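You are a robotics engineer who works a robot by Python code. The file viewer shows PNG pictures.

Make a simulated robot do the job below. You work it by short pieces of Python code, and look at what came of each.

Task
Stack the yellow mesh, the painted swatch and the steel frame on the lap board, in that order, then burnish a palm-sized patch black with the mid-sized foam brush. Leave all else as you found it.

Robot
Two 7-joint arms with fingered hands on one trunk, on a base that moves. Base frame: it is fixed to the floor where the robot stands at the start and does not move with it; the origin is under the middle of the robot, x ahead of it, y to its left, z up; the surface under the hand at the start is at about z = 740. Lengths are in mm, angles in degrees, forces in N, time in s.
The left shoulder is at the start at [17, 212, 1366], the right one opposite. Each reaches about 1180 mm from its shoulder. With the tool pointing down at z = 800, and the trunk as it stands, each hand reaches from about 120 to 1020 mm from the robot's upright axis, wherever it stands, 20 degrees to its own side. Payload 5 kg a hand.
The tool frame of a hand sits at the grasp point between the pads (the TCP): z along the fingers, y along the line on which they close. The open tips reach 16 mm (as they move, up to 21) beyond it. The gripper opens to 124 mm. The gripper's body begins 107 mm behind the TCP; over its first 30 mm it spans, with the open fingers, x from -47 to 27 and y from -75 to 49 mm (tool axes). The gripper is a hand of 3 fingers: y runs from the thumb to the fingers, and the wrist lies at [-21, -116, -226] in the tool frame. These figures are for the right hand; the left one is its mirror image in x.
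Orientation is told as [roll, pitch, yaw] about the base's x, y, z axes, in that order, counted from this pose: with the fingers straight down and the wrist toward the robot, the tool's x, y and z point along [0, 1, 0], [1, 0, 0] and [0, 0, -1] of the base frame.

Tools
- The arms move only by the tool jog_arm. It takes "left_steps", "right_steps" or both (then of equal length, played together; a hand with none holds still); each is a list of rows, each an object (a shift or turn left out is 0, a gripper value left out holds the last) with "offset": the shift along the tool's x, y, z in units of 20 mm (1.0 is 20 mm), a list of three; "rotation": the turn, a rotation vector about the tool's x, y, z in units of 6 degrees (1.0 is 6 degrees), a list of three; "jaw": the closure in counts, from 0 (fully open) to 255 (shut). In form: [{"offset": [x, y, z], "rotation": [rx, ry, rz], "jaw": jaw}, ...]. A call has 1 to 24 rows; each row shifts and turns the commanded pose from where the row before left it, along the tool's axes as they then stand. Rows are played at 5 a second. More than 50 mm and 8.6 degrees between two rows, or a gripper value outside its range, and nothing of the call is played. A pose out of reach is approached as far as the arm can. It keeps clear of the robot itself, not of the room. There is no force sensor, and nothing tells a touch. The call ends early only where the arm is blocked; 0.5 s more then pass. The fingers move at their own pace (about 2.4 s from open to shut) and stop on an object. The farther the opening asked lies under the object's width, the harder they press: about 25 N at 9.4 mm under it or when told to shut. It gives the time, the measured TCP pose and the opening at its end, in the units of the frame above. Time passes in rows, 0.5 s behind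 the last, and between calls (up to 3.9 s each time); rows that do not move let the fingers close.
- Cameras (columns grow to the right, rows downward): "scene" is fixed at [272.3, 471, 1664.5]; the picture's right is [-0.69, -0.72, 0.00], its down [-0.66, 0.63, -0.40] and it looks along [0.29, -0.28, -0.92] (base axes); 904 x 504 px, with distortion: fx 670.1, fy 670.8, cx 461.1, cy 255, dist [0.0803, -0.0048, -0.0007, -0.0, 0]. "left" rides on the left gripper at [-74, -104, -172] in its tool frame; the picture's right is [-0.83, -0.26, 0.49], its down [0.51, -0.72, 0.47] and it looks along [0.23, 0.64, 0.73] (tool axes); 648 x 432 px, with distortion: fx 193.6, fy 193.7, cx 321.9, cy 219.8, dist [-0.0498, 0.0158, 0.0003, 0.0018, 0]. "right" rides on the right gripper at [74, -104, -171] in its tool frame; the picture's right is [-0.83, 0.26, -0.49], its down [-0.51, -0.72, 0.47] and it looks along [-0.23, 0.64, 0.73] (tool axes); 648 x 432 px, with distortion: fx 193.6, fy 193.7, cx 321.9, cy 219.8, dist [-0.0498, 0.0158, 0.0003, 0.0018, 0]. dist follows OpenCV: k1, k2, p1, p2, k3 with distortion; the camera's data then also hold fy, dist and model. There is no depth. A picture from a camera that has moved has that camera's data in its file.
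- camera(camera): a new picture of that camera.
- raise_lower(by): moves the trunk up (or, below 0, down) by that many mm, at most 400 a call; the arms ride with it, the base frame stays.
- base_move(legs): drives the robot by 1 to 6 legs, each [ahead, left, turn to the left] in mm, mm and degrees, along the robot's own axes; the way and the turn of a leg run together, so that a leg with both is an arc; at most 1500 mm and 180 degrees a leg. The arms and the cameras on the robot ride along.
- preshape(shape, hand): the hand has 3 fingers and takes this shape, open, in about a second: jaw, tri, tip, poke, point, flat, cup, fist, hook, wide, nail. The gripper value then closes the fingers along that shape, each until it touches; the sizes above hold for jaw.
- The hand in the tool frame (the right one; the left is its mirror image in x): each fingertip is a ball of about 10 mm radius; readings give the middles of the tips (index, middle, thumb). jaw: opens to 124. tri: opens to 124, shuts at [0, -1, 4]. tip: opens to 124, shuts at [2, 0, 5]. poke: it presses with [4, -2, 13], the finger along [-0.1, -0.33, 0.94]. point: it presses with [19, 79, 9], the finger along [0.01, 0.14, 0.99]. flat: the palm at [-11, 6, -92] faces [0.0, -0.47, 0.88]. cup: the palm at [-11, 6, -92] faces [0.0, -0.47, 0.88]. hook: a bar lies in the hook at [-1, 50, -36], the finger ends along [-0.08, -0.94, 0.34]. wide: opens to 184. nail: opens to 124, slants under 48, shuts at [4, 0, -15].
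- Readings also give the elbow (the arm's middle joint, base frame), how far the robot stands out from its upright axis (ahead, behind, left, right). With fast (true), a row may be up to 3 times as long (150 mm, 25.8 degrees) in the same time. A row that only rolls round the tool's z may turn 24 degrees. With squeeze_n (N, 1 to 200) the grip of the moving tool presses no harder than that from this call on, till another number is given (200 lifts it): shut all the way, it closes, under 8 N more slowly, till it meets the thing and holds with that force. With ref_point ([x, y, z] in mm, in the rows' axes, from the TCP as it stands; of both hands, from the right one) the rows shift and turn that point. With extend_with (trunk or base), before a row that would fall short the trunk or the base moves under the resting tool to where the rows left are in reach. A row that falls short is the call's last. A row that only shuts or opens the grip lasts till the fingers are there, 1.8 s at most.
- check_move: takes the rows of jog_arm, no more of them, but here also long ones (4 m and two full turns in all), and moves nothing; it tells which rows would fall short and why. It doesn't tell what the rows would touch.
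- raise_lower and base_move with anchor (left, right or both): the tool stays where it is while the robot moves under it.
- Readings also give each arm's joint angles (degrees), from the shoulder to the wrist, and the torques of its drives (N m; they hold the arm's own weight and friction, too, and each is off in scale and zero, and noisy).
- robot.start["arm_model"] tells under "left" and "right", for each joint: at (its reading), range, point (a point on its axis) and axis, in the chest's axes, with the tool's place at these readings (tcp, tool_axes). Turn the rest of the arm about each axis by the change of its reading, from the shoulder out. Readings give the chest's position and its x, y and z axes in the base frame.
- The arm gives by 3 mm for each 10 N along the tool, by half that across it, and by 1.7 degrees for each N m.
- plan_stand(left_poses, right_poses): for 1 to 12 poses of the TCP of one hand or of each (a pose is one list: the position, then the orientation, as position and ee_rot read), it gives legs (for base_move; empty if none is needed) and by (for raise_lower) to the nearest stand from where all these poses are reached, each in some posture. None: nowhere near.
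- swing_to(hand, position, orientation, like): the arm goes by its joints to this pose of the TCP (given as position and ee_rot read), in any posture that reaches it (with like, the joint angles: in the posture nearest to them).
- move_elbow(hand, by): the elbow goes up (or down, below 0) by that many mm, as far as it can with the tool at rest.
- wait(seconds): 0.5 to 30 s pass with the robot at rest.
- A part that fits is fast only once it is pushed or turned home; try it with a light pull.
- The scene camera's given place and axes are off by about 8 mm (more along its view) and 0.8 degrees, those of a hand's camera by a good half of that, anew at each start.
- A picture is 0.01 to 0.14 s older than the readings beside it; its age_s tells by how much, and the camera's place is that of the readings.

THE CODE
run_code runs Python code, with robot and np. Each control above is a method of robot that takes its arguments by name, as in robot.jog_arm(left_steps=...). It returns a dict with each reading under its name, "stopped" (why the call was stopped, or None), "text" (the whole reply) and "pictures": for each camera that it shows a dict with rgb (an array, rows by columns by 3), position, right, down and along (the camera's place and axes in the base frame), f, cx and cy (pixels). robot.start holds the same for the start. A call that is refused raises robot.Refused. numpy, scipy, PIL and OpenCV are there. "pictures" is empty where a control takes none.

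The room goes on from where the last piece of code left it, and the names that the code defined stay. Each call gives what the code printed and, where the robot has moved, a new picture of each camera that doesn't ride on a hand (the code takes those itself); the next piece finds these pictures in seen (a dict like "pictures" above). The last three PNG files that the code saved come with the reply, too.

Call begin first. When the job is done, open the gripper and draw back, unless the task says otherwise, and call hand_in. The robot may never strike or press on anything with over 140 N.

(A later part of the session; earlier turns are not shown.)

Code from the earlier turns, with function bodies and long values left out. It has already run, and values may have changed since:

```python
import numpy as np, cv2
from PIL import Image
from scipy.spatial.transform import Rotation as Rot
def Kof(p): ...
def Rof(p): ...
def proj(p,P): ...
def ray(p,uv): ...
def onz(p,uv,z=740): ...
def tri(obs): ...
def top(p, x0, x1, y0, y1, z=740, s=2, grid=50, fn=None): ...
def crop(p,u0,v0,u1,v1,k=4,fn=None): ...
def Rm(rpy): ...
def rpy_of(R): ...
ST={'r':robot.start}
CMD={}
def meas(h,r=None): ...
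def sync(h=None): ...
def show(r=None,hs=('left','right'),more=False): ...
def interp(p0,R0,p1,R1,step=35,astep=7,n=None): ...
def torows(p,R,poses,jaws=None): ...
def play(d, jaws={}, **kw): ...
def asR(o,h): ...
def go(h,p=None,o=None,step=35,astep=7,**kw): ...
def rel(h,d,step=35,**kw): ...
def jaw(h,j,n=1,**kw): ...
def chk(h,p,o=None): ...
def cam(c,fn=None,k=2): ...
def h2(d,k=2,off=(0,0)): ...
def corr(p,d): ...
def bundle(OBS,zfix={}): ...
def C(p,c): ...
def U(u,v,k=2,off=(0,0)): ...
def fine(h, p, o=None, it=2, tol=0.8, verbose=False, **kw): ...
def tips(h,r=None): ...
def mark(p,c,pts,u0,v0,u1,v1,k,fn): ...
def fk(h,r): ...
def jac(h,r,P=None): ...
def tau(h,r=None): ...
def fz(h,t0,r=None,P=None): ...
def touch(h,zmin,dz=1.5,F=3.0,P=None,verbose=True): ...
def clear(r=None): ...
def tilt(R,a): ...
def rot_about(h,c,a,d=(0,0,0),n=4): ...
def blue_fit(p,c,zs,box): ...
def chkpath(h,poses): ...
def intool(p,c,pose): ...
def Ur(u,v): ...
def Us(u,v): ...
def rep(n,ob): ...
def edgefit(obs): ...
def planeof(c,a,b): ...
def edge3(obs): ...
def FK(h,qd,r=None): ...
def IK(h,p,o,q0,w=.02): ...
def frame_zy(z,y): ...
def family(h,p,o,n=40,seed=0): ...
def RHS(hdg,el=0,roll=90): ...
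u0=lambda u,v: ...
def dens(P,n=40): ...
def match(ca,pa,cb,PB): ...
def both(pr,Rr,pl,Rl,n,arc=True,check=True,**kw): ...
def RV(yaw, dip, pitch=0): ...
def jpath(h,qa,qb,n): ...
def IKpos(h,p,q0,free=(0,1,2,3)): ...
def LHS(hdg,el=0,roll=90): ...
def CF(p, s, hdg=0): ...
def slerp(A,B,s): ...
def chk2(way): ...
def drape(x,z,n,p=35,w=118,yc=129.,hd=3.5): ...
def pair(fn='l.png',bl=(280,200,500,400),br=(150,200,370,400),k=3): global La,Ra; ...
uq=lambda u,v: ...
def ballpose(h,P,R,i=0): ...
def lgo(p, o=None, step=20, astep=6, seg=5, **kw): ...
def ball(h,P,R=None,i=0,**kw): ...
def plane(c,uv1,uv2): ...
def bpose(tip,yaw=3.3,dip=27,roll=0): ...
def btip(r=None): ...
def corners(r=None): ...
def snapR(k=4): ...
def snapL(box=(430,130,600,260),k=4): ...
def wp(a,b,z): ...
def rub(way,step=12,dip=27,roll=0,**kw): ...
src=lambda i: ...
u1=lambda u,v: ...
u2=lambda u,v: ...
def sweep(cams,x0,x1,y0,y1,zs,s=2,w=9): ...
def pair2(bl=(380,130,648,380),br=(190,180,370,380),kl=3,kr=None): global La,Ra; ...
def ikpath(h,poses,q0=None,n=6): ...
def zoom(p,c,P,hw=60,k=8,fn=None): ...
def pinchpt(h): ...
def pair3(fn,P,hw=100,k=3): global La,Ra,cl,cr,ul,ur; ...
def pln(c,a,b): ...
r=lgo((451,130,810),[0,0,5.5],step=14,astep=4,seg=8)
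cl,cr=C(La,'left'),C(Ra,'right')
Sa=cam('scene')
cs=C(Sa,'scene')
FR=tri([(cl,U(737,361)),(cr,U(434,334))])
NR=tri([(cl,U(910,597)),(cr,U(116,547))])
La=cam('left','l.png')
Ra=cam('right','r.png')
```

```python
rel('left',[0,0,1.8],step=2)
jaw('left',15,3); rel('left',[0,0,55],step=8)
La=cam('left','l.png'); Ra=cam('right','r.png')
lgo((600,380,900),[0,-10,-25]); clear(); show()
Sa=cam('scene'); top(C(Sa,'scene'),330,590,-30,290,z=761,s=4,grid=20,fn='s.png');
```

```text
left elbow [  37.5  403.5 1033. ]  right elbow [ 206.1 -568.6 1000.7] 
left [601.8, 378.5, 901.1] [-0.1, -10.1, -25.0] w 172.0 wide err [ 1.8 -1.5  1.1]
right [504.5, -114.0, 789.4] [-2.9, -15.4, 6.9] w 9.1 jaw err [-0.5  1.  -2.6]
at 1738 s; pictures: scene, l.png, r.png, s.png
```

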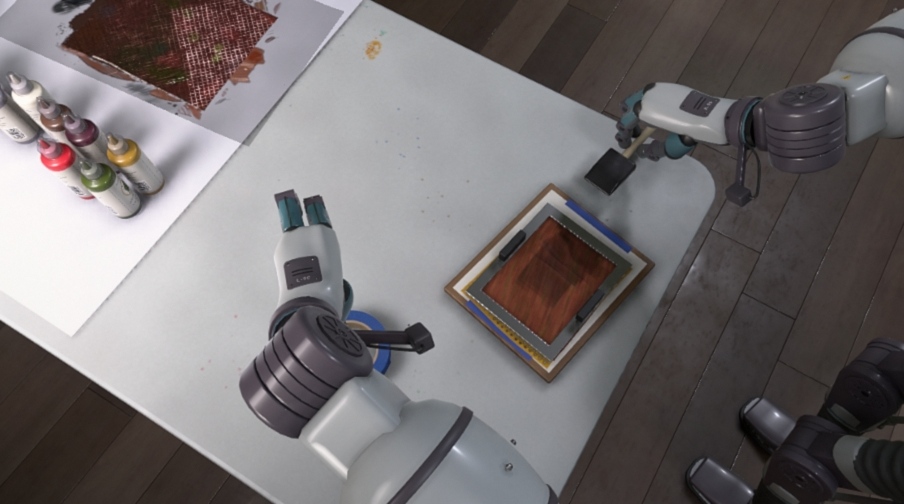

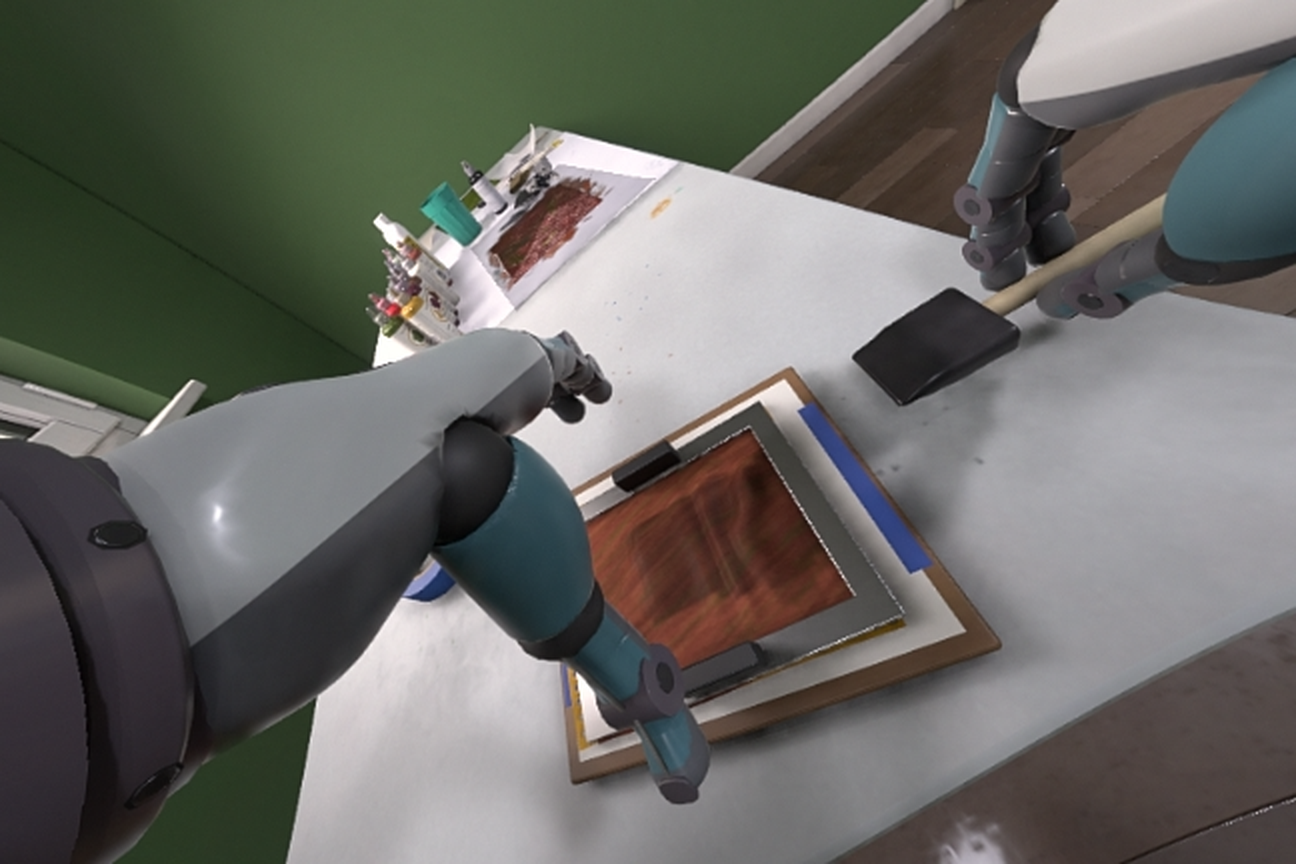

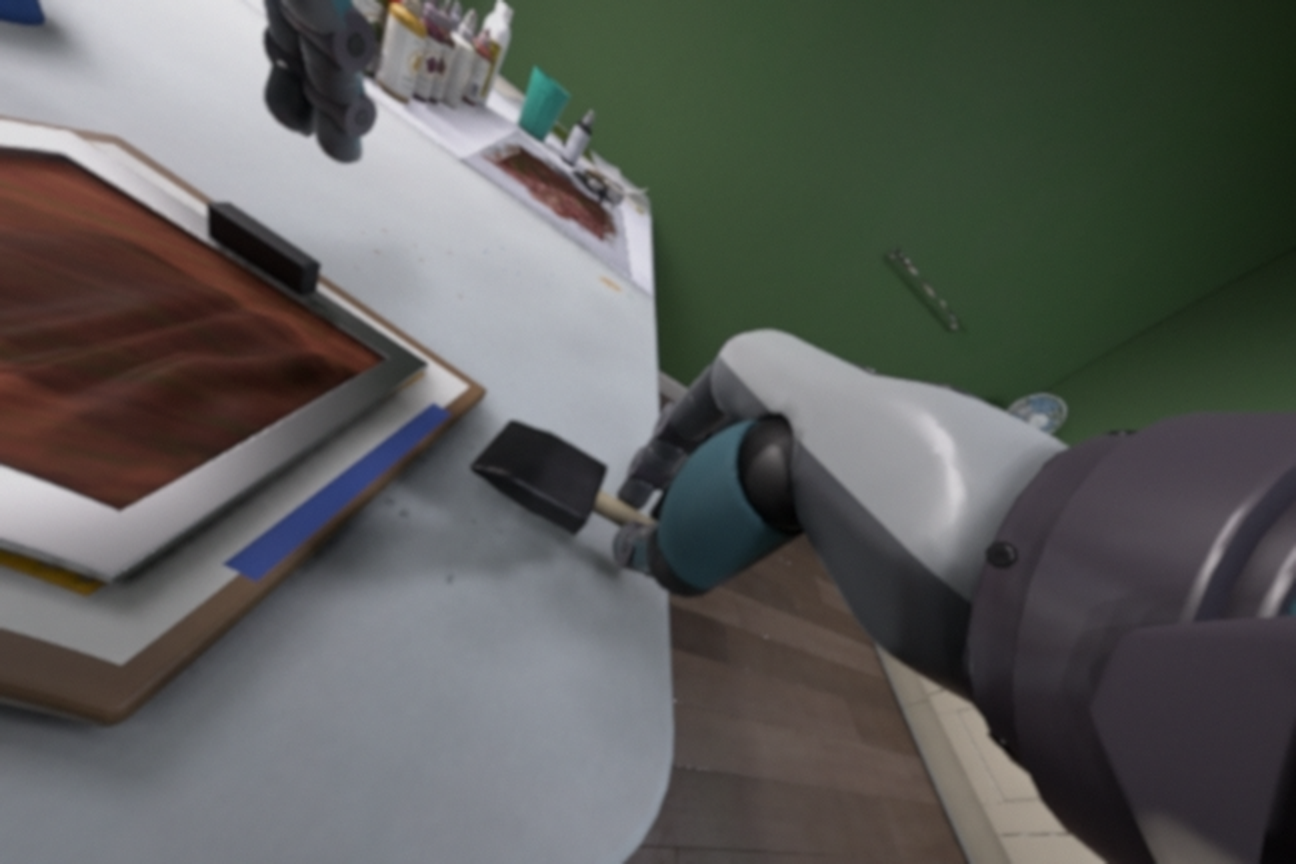

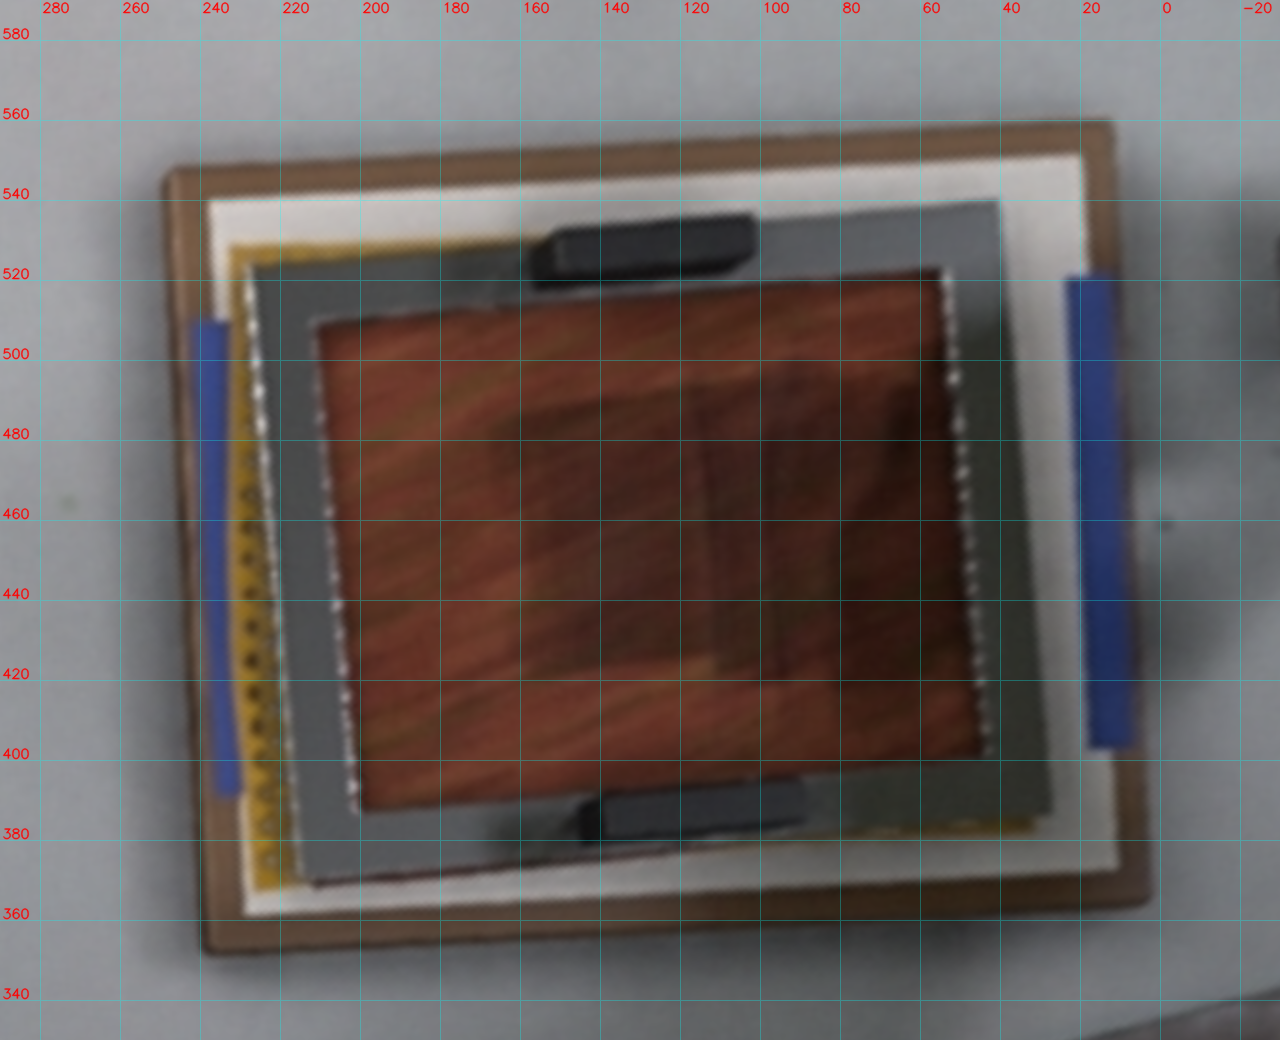

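```python
cl,cr=C(La,'left'),C(Ra,'right'); cs=C(Sa,'scene')
print(tri([(cl,U(759,402)),(cr,U(427,364))]),tri([(cl,U(904,613)),(cr,U(108,581))]))
print(tri([(cl,U(751,428)),(cr,U(386,361))]),tri([(cl,U(856,595)),(cr,U(120,511))]))
HD=4.9; WCx=np.array([455,127.3,0]); ex=np.array([np.cos(np.radians(HD)),np.sin(np.radians(HD)),0]); ey=np.array([-ex[1],ex[0],0])
S_stack=Sa
rail=wp(0,86.5,764); print(rail)
POKE=np.array([-4,-2,13.])
for yaw in (-40,-55,-70):
  for pit,rol in ((-20,0),(-20,-15),(-30,-10)):
    Rl=Rot.from_euler('z',yaw,degrees=True).as_matrix()@Rm([rol,pit,0])
    pl_=rail+[0,0,25]-Rl@POKE
    pr1,Rr1=bpose(wp(20,40,775),HD,27); pr2,Rr2=bpose(wp(-20,40,760),HD,27)
    t=chk2([(*CMD['right'],pl_+[0,0,40],Rl),(pr1,Rr1,pl_,Rl),(pr2,Rr2,pl_-[0,0,20],Rl)])
    print(yaw,pit,rol,'camL',(pl_+Rl@[-74,-104,-172]).round(),'wrL',(pl_+Rl@[21,-116,-226]).round(),'camR',(pr2+Rr2@[74,-104,-171]).round(),t[:160].replace('\n',' '))
```

```text
(array([539.11,  39.84, 762.6 ]), [array([0. , 0.7]), array([ 0.9, -0.3])]) (array([385.63,  25.77, 762.38]), [array([0.6, 1.8]), array([ 4.5, -2.1])])
(array([521.34,  53.03, 762.43]), [array([0.1, 1. ]), array([ 1.3, -0.5])]) (array([399.44,  41.6 , 765.52]), [array([0.4, 1.3]), array([ 3.2, -1.2])])
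[447.61 213.48 764.  ]
-40 -20 0 camL [281. 262. 928.] wrL [319. 354. 975.] camR [280. 197. 894.] every row is in reach left fingertips at the last pose, as now bent (base frame): [[508.0, 155.0, 828.0], [524.0, 174.0, 828.0], [375.0, 279.0, 762.0]] right fi
-40 -20 -15 camL [310. 303. 939.] wrL [362. 398. 961.] camR [280. 197. 894.] every row is in reach left fingertips at the last pose, as now bent (base frame): [[513.0, 161.0, 829.0], [529.0, 177.0, 822.0], [380.0, 284.0, 761.0]] right fi
-40 -30 -10 camL [282. 305. 906.] wrL [326. 402. 932.] camR [280. 197. 894.] every row is in reach left fingertips at the last pose, as now bent (base frame): [[502.0, 167.0, 842.0], [519.0, 183.0, 838.0], [381.0, 281.0, 744.0]] right fi
-55 -20 0 camL [299. 304. 928.] wrL [360. 383. 975.] camR [280. 197. 894.] every row is in reach left fingertips at the last pose, as now bent (base frame): [[491.0, 142.0, 828.0], [511.0, 155.0, 828.0], [395.0, 296.0, 763.0]] right fi
-55 -20 -15 camL [338. 336. 939.] wrL [413. 413. 961.] camR [280. 197. 894.] every row is in reach left fingertips at the last pose, as now bent (base frame): [[497.0, 146.0, 829.0], [517.0, 157.0, 822.0], [401.0, 299.0, 761.0]] right fi
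-55 -30 -10 camL [311. 344. 906.] wrL [379. 427. 932.] camR [280. 197. 894.] every row is in reach left fingertips at the last pose, as now bent (base frame): [[488.0, 154.0, 842.0], [509.0, 165.0, 838.0], [401.0, 296.0, 745.0]] right fi
-70 -20 0 camL [327. 339. 928.] wrL [407. 400. 975.] camR [280. 197. 894.] every row is in reach left fingertips at the last pose, as now bent (base frame): [[472.0, 133.0, 828.0], [494.0, 141.0, 827.0], [418.0, 307.0, 763.0]] right fi
-70 -20 -15 camL [373. 360. 939.] wrL [466. 416. 961.] camR [280. 197. 894.] every row is in reach left fingertips at the last pose, as now bent (base frame): [[478.0, 136.0, 829.0], [501.0, 141.0, 822.0], [425.0, 309.0, 761.0]] right fi
-70 -30 -10 camL [350. 375. 906.] wrL [436. 437. 932.] camR [280. 197. 894.] every row is in reach left fingertips at the last pose, as now bent (base frame): [[472.0, 146.0, 842.0], [495.0, 151.0, 838.0], [424.0, 305.0, 745.0]] right fi
at 1738 s; pictures: scene
```

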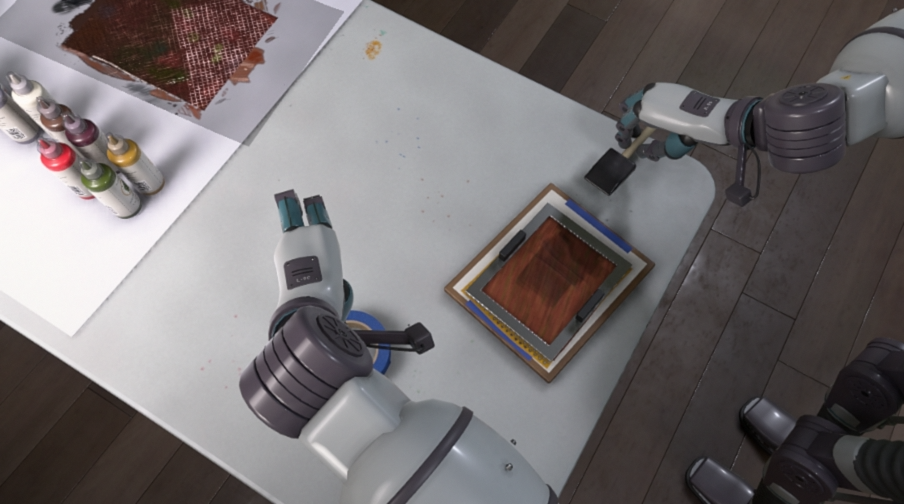

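```python
ST['r']=robot.preshape(shape='poke',hand='left'); ST['r']=robot.wait(seconds=1); sync('left'); show(hs=('left',),more=True)
RL=Rot.from_euler('z',-50,degrees=True).as_matrix()@Rm([-10,-20,0])
tp=np.array(ST['r']['left_fingertips']); print(tp, (tp@RL.T).round(1))
```

```text
left [600.1, 379.0, 901.1] [0.1, -10.2, -25.0] w 0.1 poke err [0. 0. 0.]
   q [20.2, 46.1, 6.4, 89.6, 69.6, -61.2, -33.5] tau [19.24, 29.09, 11.12, 10.22, 0.73, 1.03, 0.08] elb [38.1, 402.5, 1036.6] tips [[-4.4, 0.7, 3.9], [12.9, -4.0, -57.2], [-7.2, -4.2, -50.0]]
[[ -4.4   0.7   3.9]
 [ 12.9  -4.  -57.2]
 [ -7.2  -4.2 -50. ]] [[ -2.7  -4.5  -2.7]
 [  3.   31.6  49.5]
 [-12.4  17.3  46. ]]
at 1740 s; pictures: scene
```

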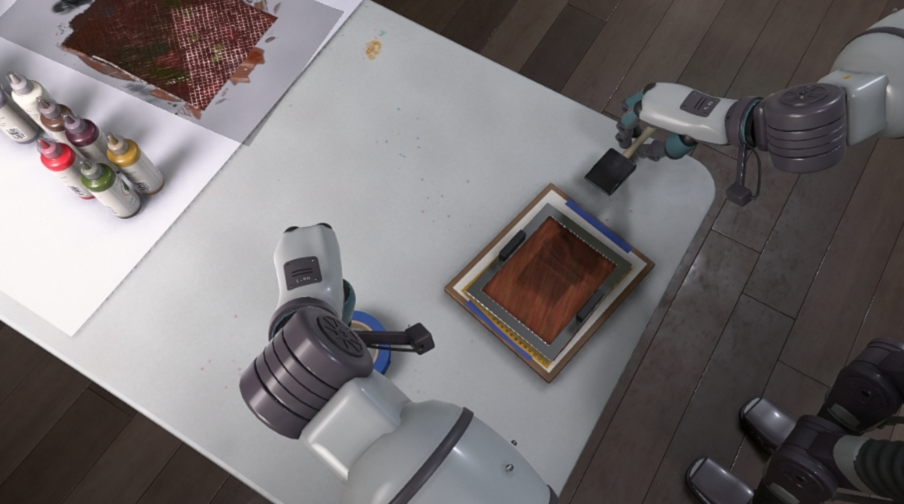

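```python
BALL=np.array([-4.4,0.7,3.9])
def lp(z,a=2,b=86): return wp(a,b,z)-RL@BALL
r=lgo((520,300,860),RL,step=15,astep=4,seg=3); clear()
r=lgo(lp(798),RL,step=15,astep=4,seg=3); clear()
fine('left',lp(798),RL,step=5); show(more=True); print(tips('left'))
La=cam('left','l.png'); Ra=cam('right','r.png')
```

```text
left elbow [  19.4  379.4 1006.6]  right elbow [ 205.9 -566.8 1003.2] 
left elbow [-61.9 345.2 975.5]  right elbow [ 208.3 -567.  1007.3] 
left [452.8, 216.2, 800.6] [-10.0, -19.8, -50.1] w 0.1 poke err [ 0.4 -1.5 -0.1]
   q [4.8, 36.6, 9.0, 95.5, 91.0, -69.2, -61.6] tau [11.21, 24.42, 8.65, 11.04, 1.37, 0.22, 0.15] elb [-59.2, 345.1, 978.6] tips [[-4.4, 0.7, 3.9], [12.9, -4.0, -57.2], [-7.2, -4.2, -50.0]]
right [504.3, -114.2, 789.8] [-2.9, -15.4, 6.9] w 8.7 jaw err [-0.7  0.8 -2.2]
   q [47.0, 28.8, -78.1, 110.5, -11.3, -76.1, 75.3] tau [33.99, -0.74, 11.35, 10.6, -2.16, 0.17, -0.24] elb [205.1, -569.3, 1003.3] tips [[9.0, 12.3, 5.0], [-15.8, 12.7, 4.8], [-0.5, -14.8, 2.7]]
[[450.05 211.68 797.94]
 [456.   247.66 850.14]
 [440.52 233.37 846.68]]
at 1748 s; pictures: scene, l.png, r.png
```

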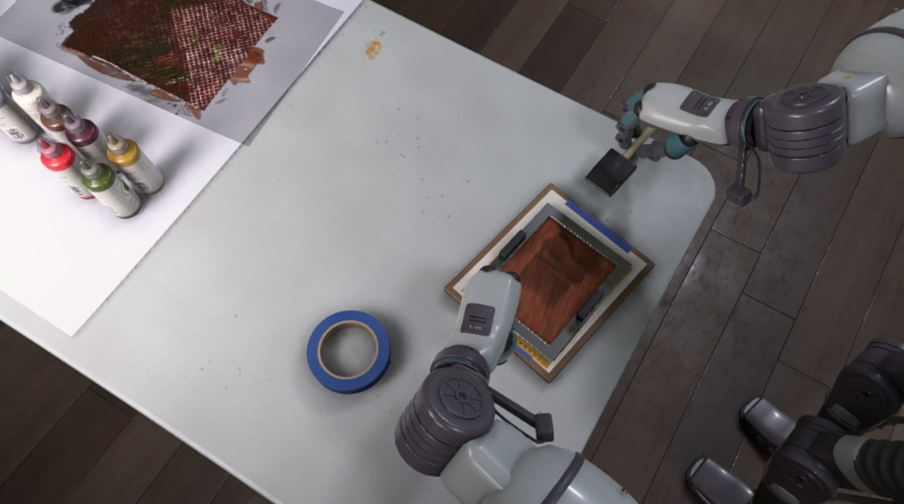

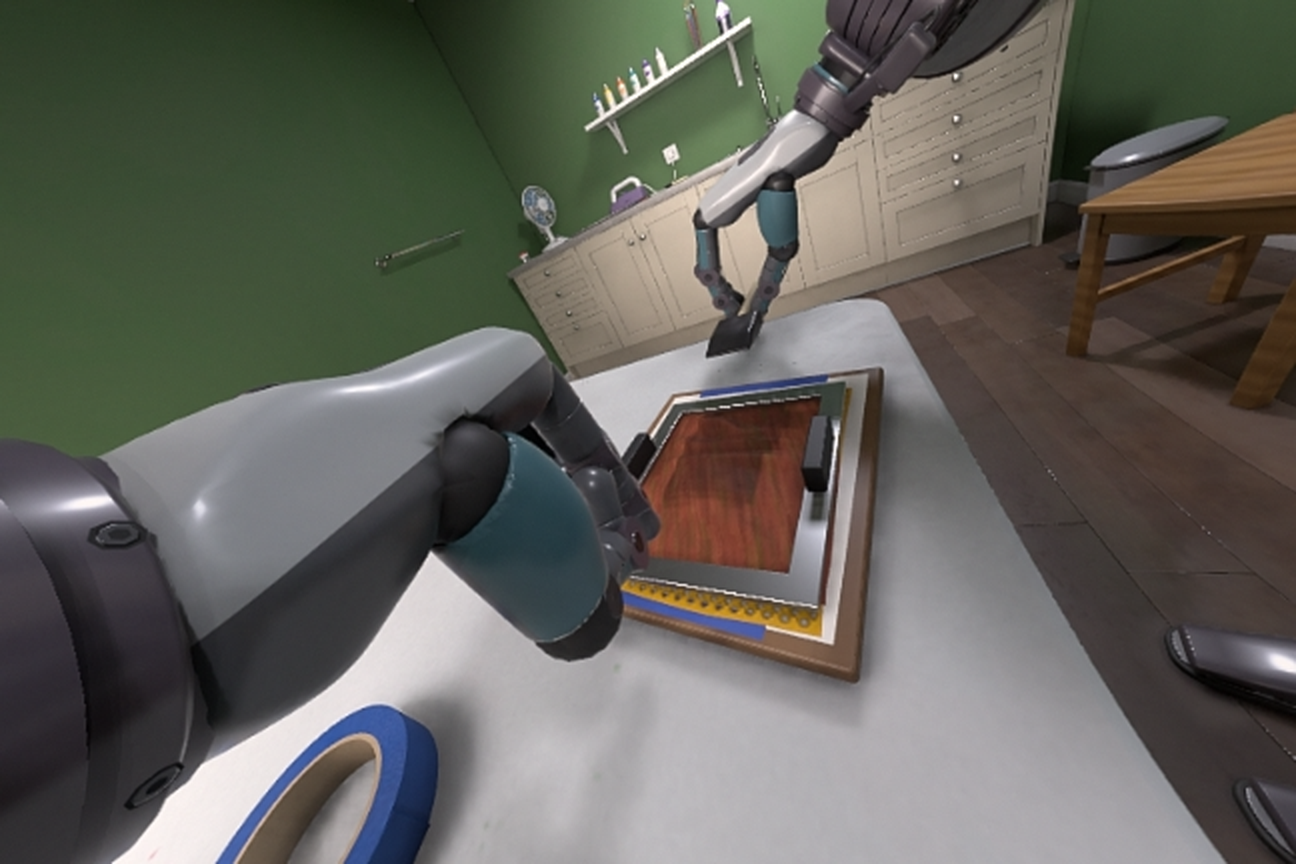

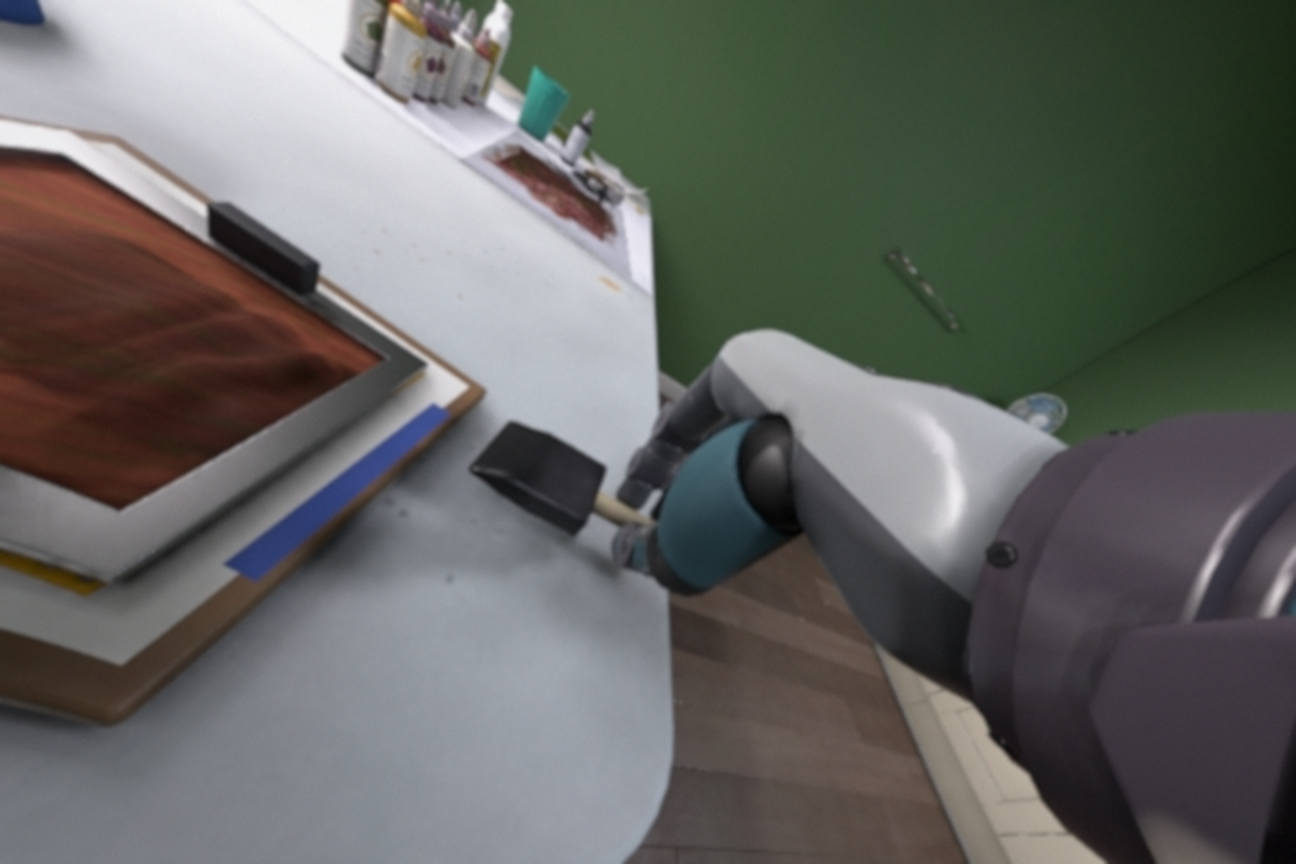

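```python
pA,RA=bpose(wp(10,-100,805),HD,18); pB,RB_=bpose(wp(0,0,790),HD,27)
t=chkpath('right',[(pA,RA),(pB,RB_),bpose(wp(22,42,770),HD,27),bpose(wp(-22,42,770),HD,27)]); print(t[:200])
if t.startswith('every'):
    go('right',pA,RA,step=14,astep=3); go('right',pB,RB_,step=14,astep=3); fine('right',pB,RB_,step=5); show(more=True); clear()
    La=cam('left'); Ra=cam('right'); Sa=cam('scene')
    f1=zoom(La,'left',btip(),hw=50,k=9,fn='l.png'); f2=zoom(Ra,'right',btip(),hw=60,k=8,fn='r.png')
    print(proj(C(La,'left'),corners()),proj(C(Ra,'right'),corners()),corners())
```

```text
every row is in reach
right fingertips at the last pose, as now bent (base frame): [[449.0, 98.0, 805.0], [451.0, 76.0, 815.0], [422.0, 85.0, 804.0]]
left [452.7, 216.2, 800.5] [-10.1, -19.8, -50.1] w 0.1 poke err [ 0.3 -1.5 -0.2]
   q [4.9, 36.7, 9.0, 95.6, 91.1, -69.2, -61.5] tau [11.47, 23.68, 8.94, 11.35, 1.39, 0.23, 0.12] elb [-59.2, 345.1, 978.6] tips [[-4.4, 0.7, 3.9], [12.9, -4.0, -57.2], [-7.2, -4.2, -50.0]]
right [460.0, 49.6, 829.9] [-25.9, -13.4, 12.9] w 8.7 jaw err [-0.3  0.3 -0.6]
   q [52.3, 2.3, -86.5, 97.1, -16.0, -103.5, 61.0] tau [33.73, -18.13, 10.07, 10.92, -2.4, -0.21, -0.19] elb [263.6, -352.9, 990.5] tips [[9.0, 12.3, 5.0], [-15.8, 12.7, 4.8], [-0.5, -14.8, 2.7]]
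left elbow [-59.2 345.1 978.6]  right elbow [ 263.6 -352.9  990.5] 
left (302, 171) 9
right (188, 160) 8
[[337.66 222.07]
 [368.29 219.98]] [[257.31 209.52]
 [237.19 234.75]] [[477.02 129.54 789.33]
 [431.01 125.53 789.32]]
at 1753 s; pictures: scene, l.png, r.png
```

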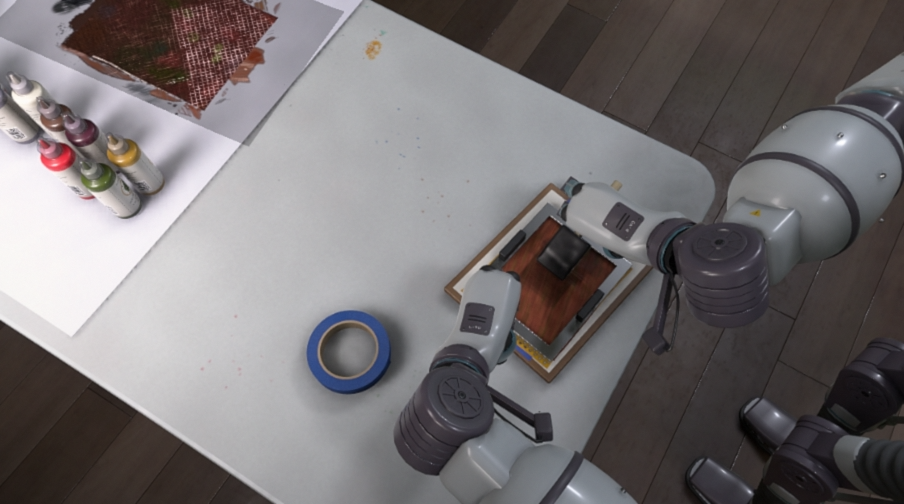

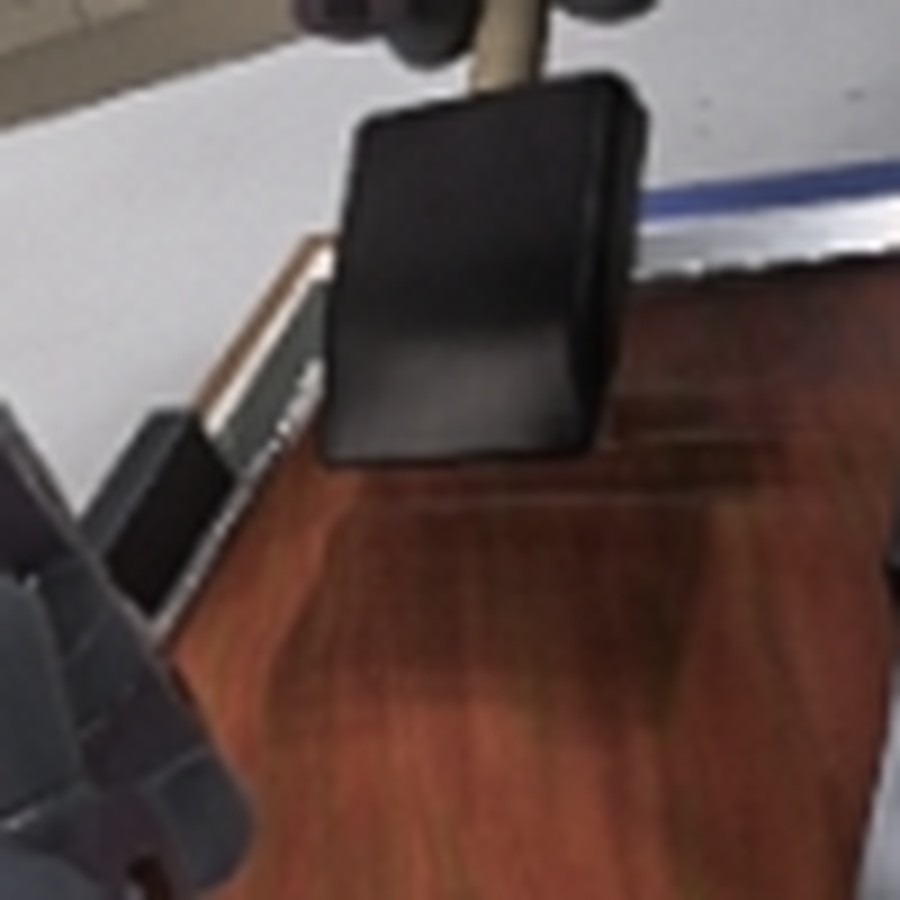

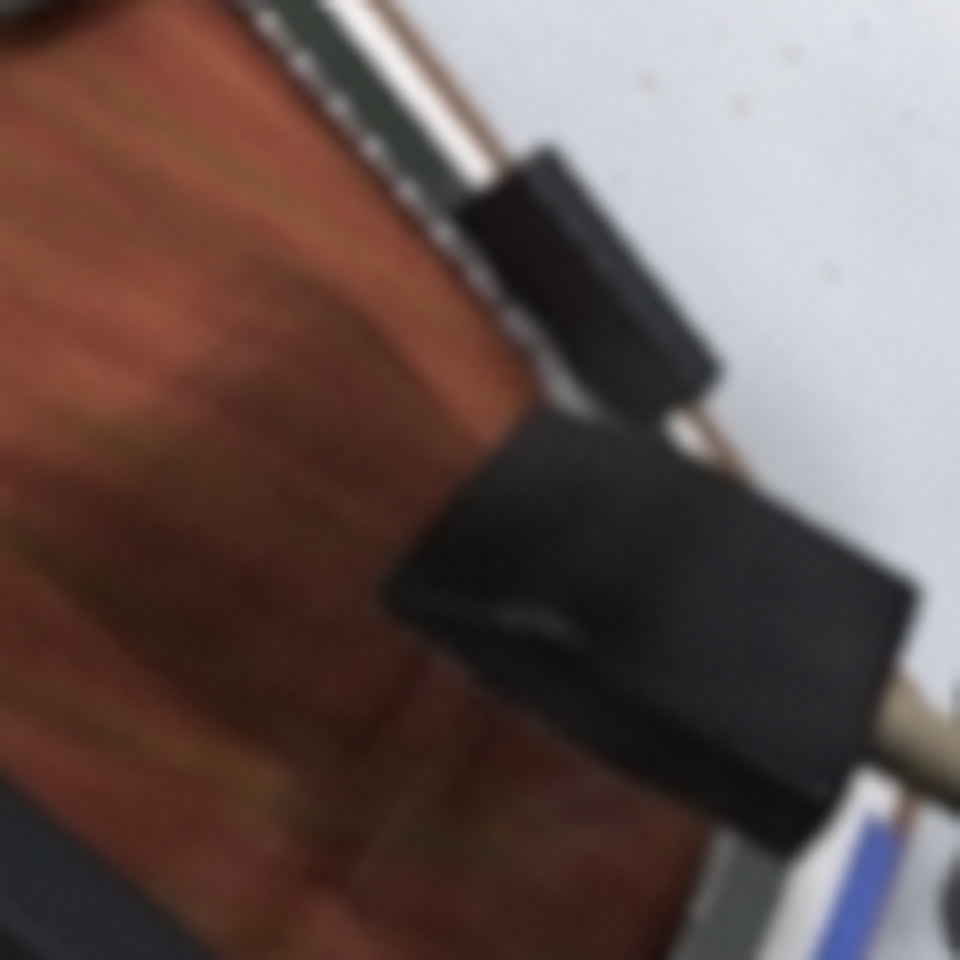

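```python
p,R=meas('right')
for nm,a,b in [('far',(325,463),(540,403)),('near',(592,457),(382,598))]:
    X_=tri([(C(La,'left'),f1(*a)),(C(Ra,'right'),f2(*b))]); print(nm,X_,(R.T@(X_[0]-p)).round(1))
go('left',lp(782,b=86.8),RL,step=6)
touch('left',765,dz=1.0,F=11); show(more=True); print(tips('left')[0])
La=cam('left','l.png'); Ra=cam('right','r.png')
```

```text
far (array([475.31, 130.64, 789.36]), [array([0.7, 0.6]), array([ 1. , -0.5])]) [88.5 22.7  9.3]
near (array([432.13, 126.49, 787.39]), [array([0.4, 0.3]), array([ 0.5, -0.3])]) [ 90.1 -19.6  -0.3]
 z 781.7 [451.5, 214.8, 780.7] F -0.3
 z 780.7 [452.5, 215.1, 779.3] F -0.2
 z 779.7 [450.6, 216.0, 779.6] F -0.3
 z 778.7 [451.2, 216.2, 777.8] F -0.2
 z 777.7 [453.5, 216.4, 776.8] F -0.4
 z 776.7 [451.8, 216.8, 776.1] F -0.4
 z 775.7 [452.9, 216.2, 775.3] F -0.5
 z 774.7 [453.3, 216.1, 773.8] F -0.2
 z 773.7 [453.0, 215.5, 772.3] F 0.9
 z 772.7 [453.4, 216.0, 772.0] F 2.7
 z 771.7 [453.7, 216.2, 772.3] F 5.3
 z 770.7 [453.3, 216.2, 772.2] F 6.1
 z 769.7 [453.3, 216.4, 772.1] F 7.5
 z 768.7 [453.5, 215.9, 771.8] F 8.5
 z 767.7 [453.5, 216.0, 771.8] F 9.9
 z 766.7 [453.6, 216.0, 772.2] F 10.3
 z 765.7 [453.5, 216.2, 771.6] F 12.0
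left [453.5, 216.2, 771.6] [-9.8, -20.2, -50.3] w 0.1 poke err [ 1.2 -2.3  5.9]
   q [5.5, 35.3, 8.0, 92.0, 91.1, -68.6, -65.2] tau [5.88, 21.63, 5.7, 6.88, -0.84, 0.14, -0.24] elb [-54.6, 337.7, 967.7] tips [[-3.7, 0.7, 3.9], [12.9, -4.0, -57.2], [-8.6, -4.7, -50.0]]
right [460.4, 48.7, 831.5] [-26.4, -13.5, 13.0] w 9.8 jaw err [ 0.1 -0.6  1. ]
   q [52.3, 2.2, -86.8, 96.9, -16.3, -103.7, 61.0] tau [34.37, -19.52, 10.37, 10.92, -2.18, -0.23, -0.24] elb [264.3, -350.3, 995.5] tips [[8.0, 14.0, 4.1], [-15.1, 13.0, 3.8], [-0.3, -13.8, 3.0]]
[451.31 212.09 768.83]
at 1763 s; pictures: scene, l.png, r.png
```

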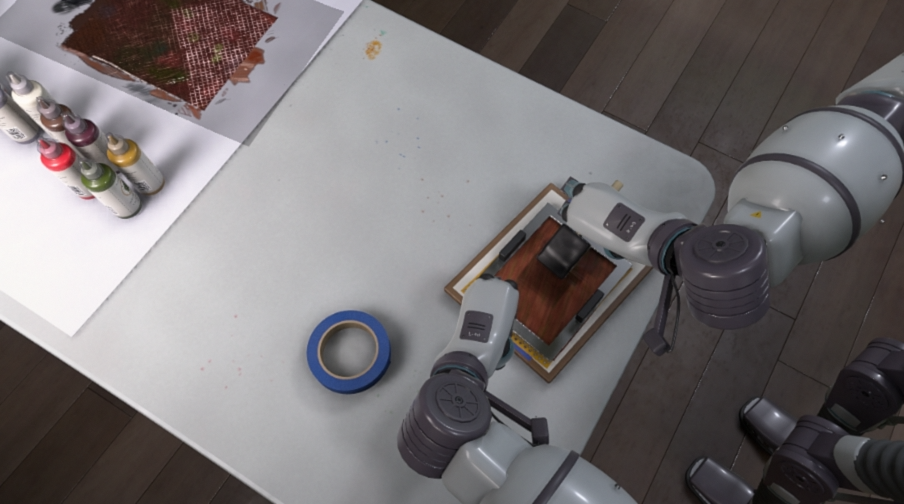

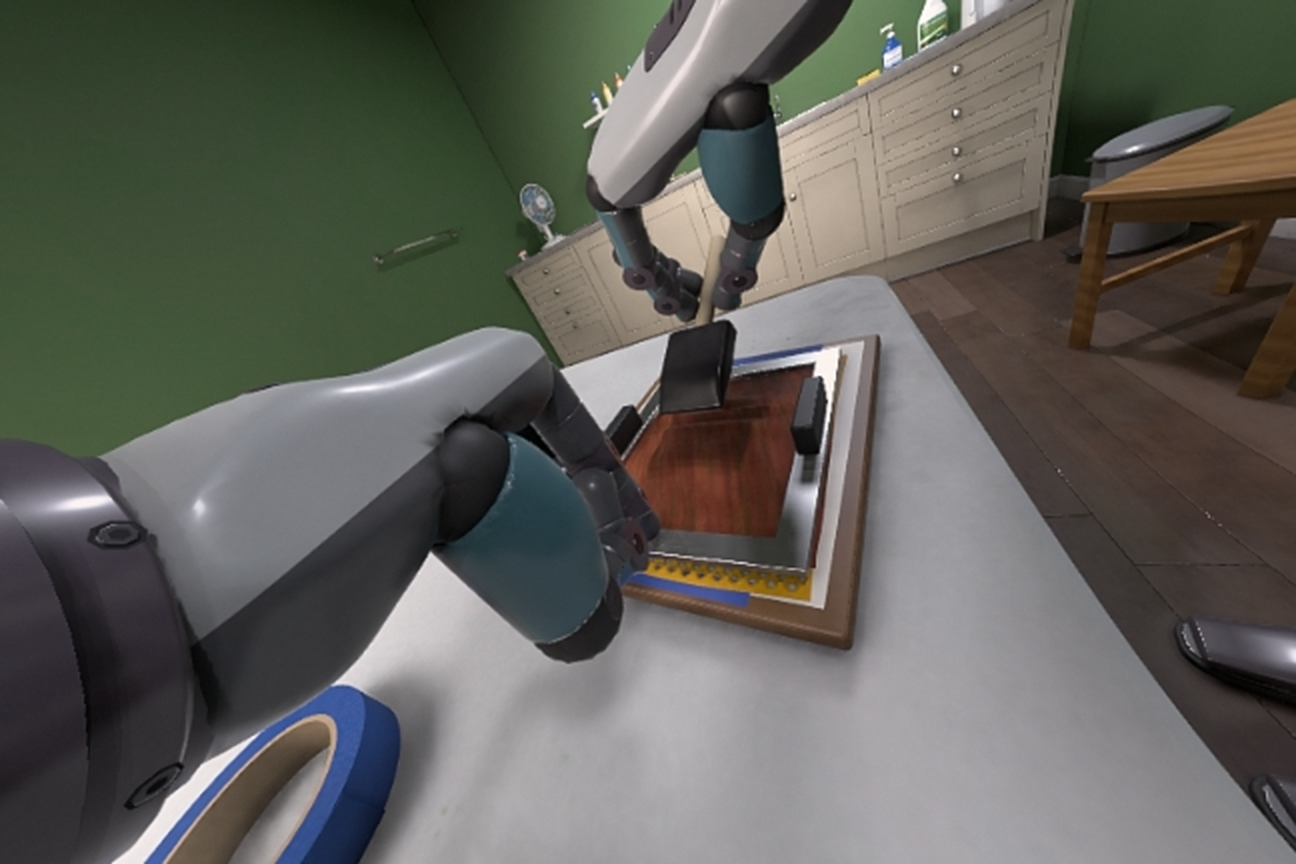

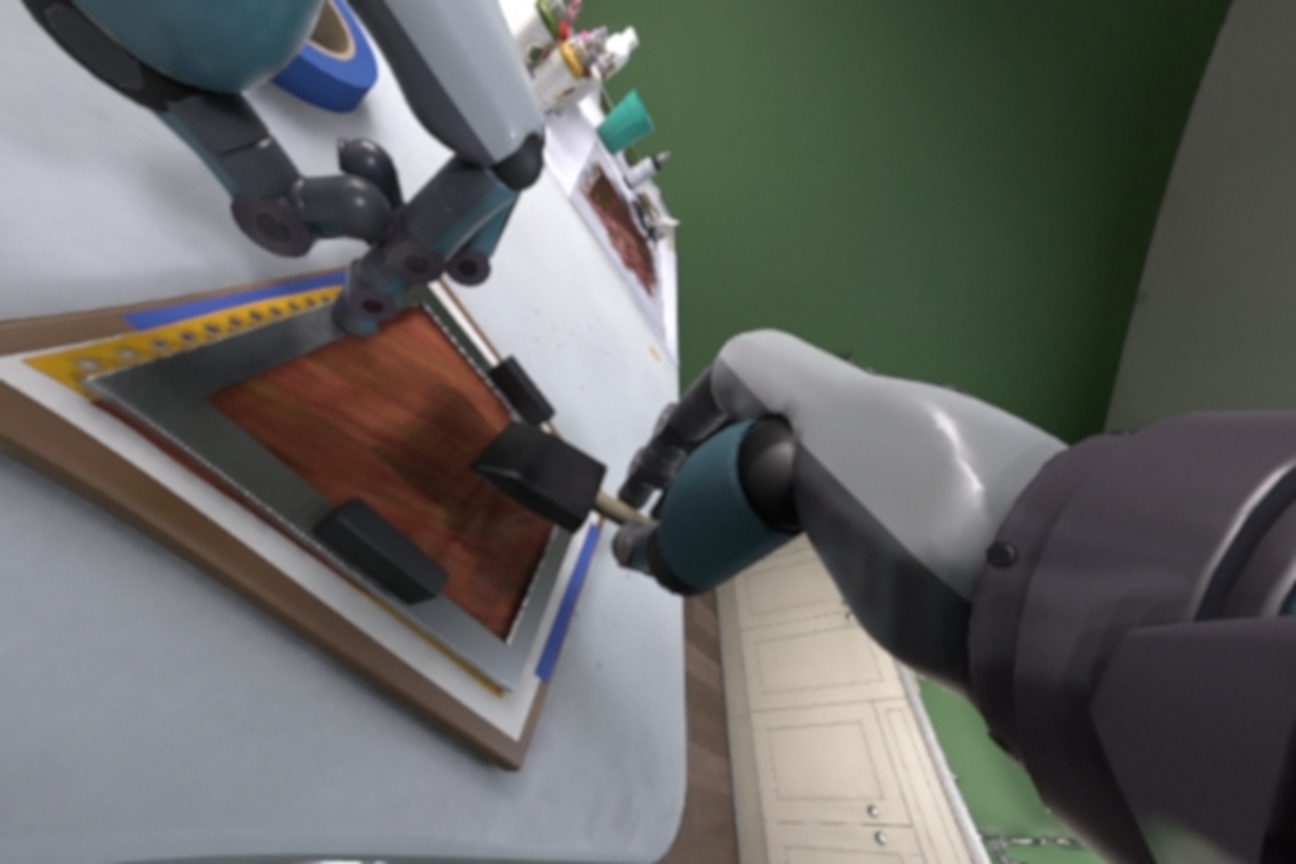

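```python
BT={'tip far':np.array([88.0,23.5,9.8]),'tip near':np.array([89.3,-20.2,-1.2])}; TIPt=(BT['tip far']+BT['tip near'])/2
def rub(way,step=12,dip=27,roll=0,quiet=False,**kw):
    P=[];cur=CMD['right']
    for w in way:
        st=w[3] if len(w)>3 else step
        p,R=bpose(wp(*w[:3]),HD,dip,roll); s=interp(*cur,p,R,st,4); P+=s; cur=s[-1]
    for i in range(0,len(P),24):
        r=play({'right':P[i:i+24]},**kw)
        if r['stopped'] or r['right_width']<3.5 or r['right_width']>16: print('CHECK',r['right_width']); break
    if not quiet: print(r['clock'],len(P),'rows tip',btip().round(1),r['right_width'],r['right_fingertips'],'L',r['left_position'])
    return r
def sL(): return np.array(crop(cam('left'),290,140,450,320,4))
def sR(): return np.array(crop(cam('right'),130,150,310,330,4))
rub([(0,36,776)]); i0=sL(); j0=sR(); t0=tau('right')
rub([(0,34,765,5),(0,32,759,3)]); i1=sL(); j1=sR(); print('F',fz('right',t0))
rub([(0,0,759,8)]); i2=sL(); j2=sR()
Image.fromarray(np.hstack([i0,i1,i2])).save('l.png'); Image.fromarray(np.hstack([j0,j1,j2])).save('r.png')
```

```text
1764.3 4 rows tip [450.3 162.3 776.1] 9.1 [[8.0, 14.0, 4.1], [-15.2, 14.3, 5.0], [1.0, -14.3, 3.4]] L [453.6, 217.4, 771.0]
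1766.5 6 rows tip [450.4 159.4 758.9] 9.0 [[8.0, 14.0, 4.1], [-15.3, 12.9, 4.7], [0.5, -13.9, 2.8]] L [453.7, 217.7, 770.8]
F 0.34001836032332516
1767.7 4 rows tip [453.4 125.4 758.8] 9.0 [[8.0, 14.0, 4.1], [-15.3, 12.9, 4.7], [0.5, -13.9, 2.8]] L [453.9, 217.6, 770.8]
at 1768 s; pictures: scene, l.png
```

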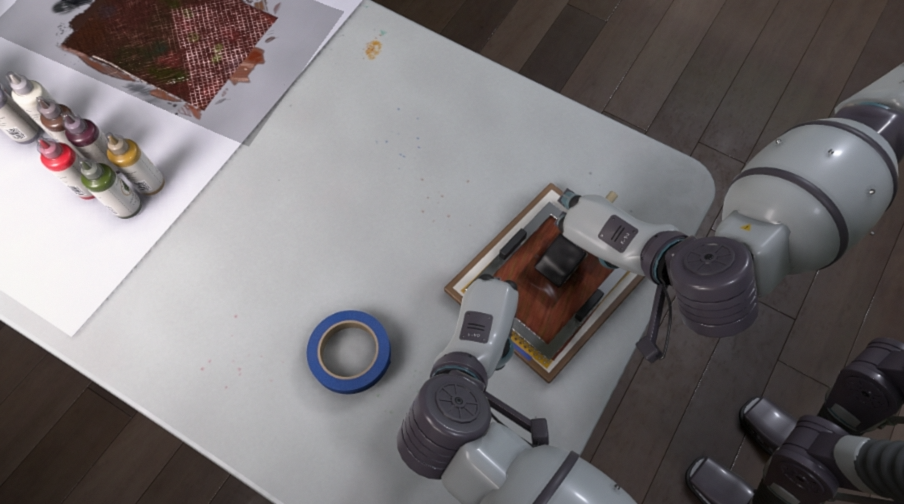

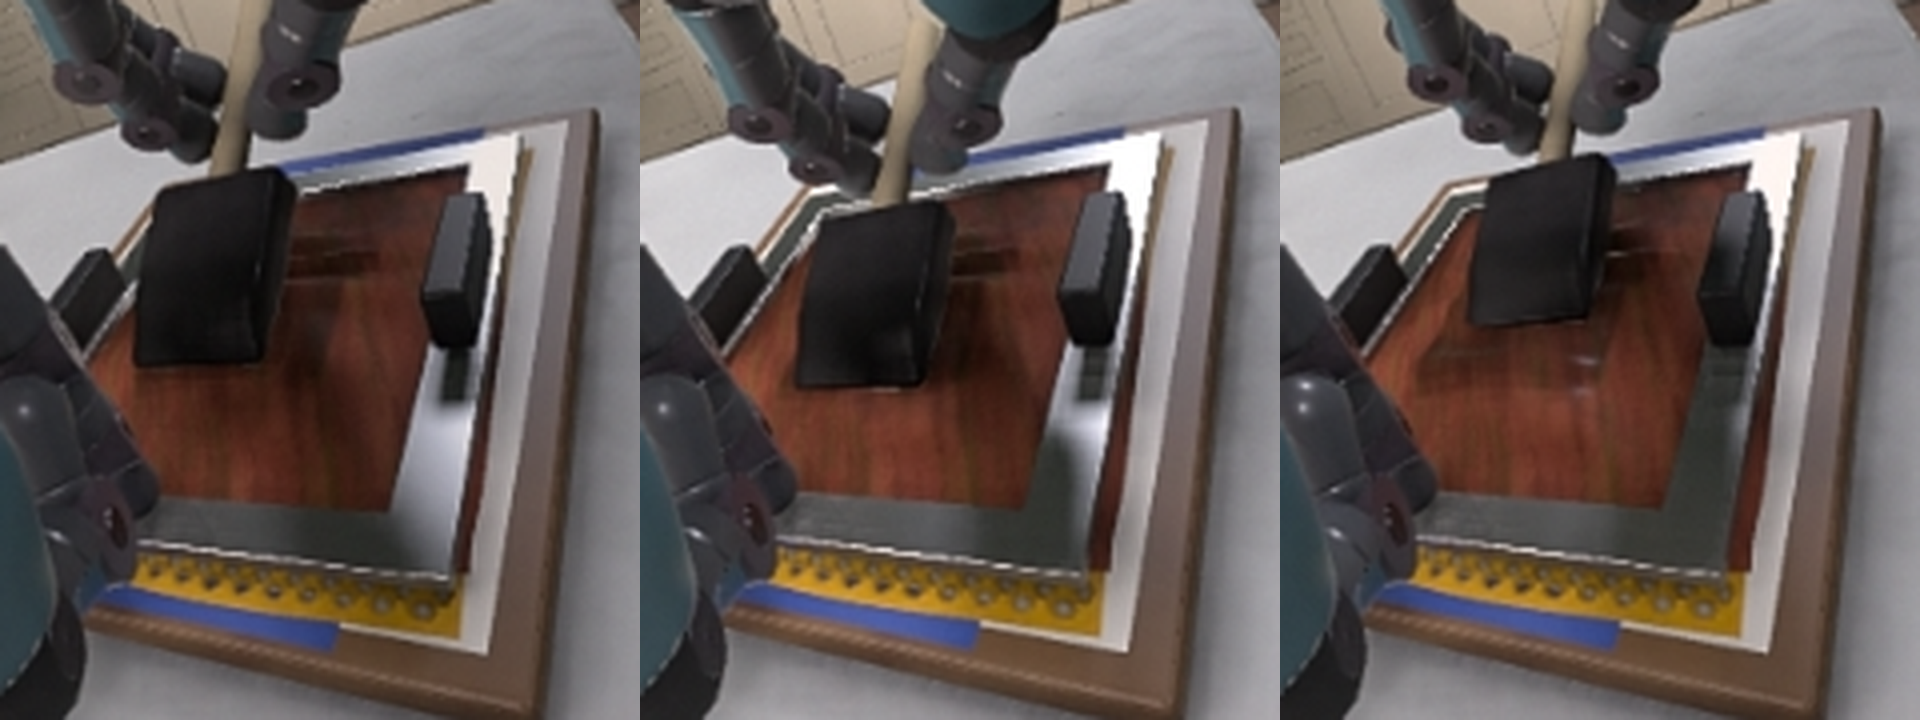

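```python
Image.fromarray(np.hstack([j0,j1,j2])).resize((1620,540),Image.LANCZOS).save('r.png')
Sa=cam('scene')
a=top(C(S_stack,'scene'),340,570,0,260,z=761,s=3,grid=20); b=top(C(Sa,'scene'),340,570,0,260,z=761,s=3,grid=20)
Image.fromarray(np.hstack([a,b])).save('s.png')
```

```text
at 1768 s; pictures: r.png, s.png
```

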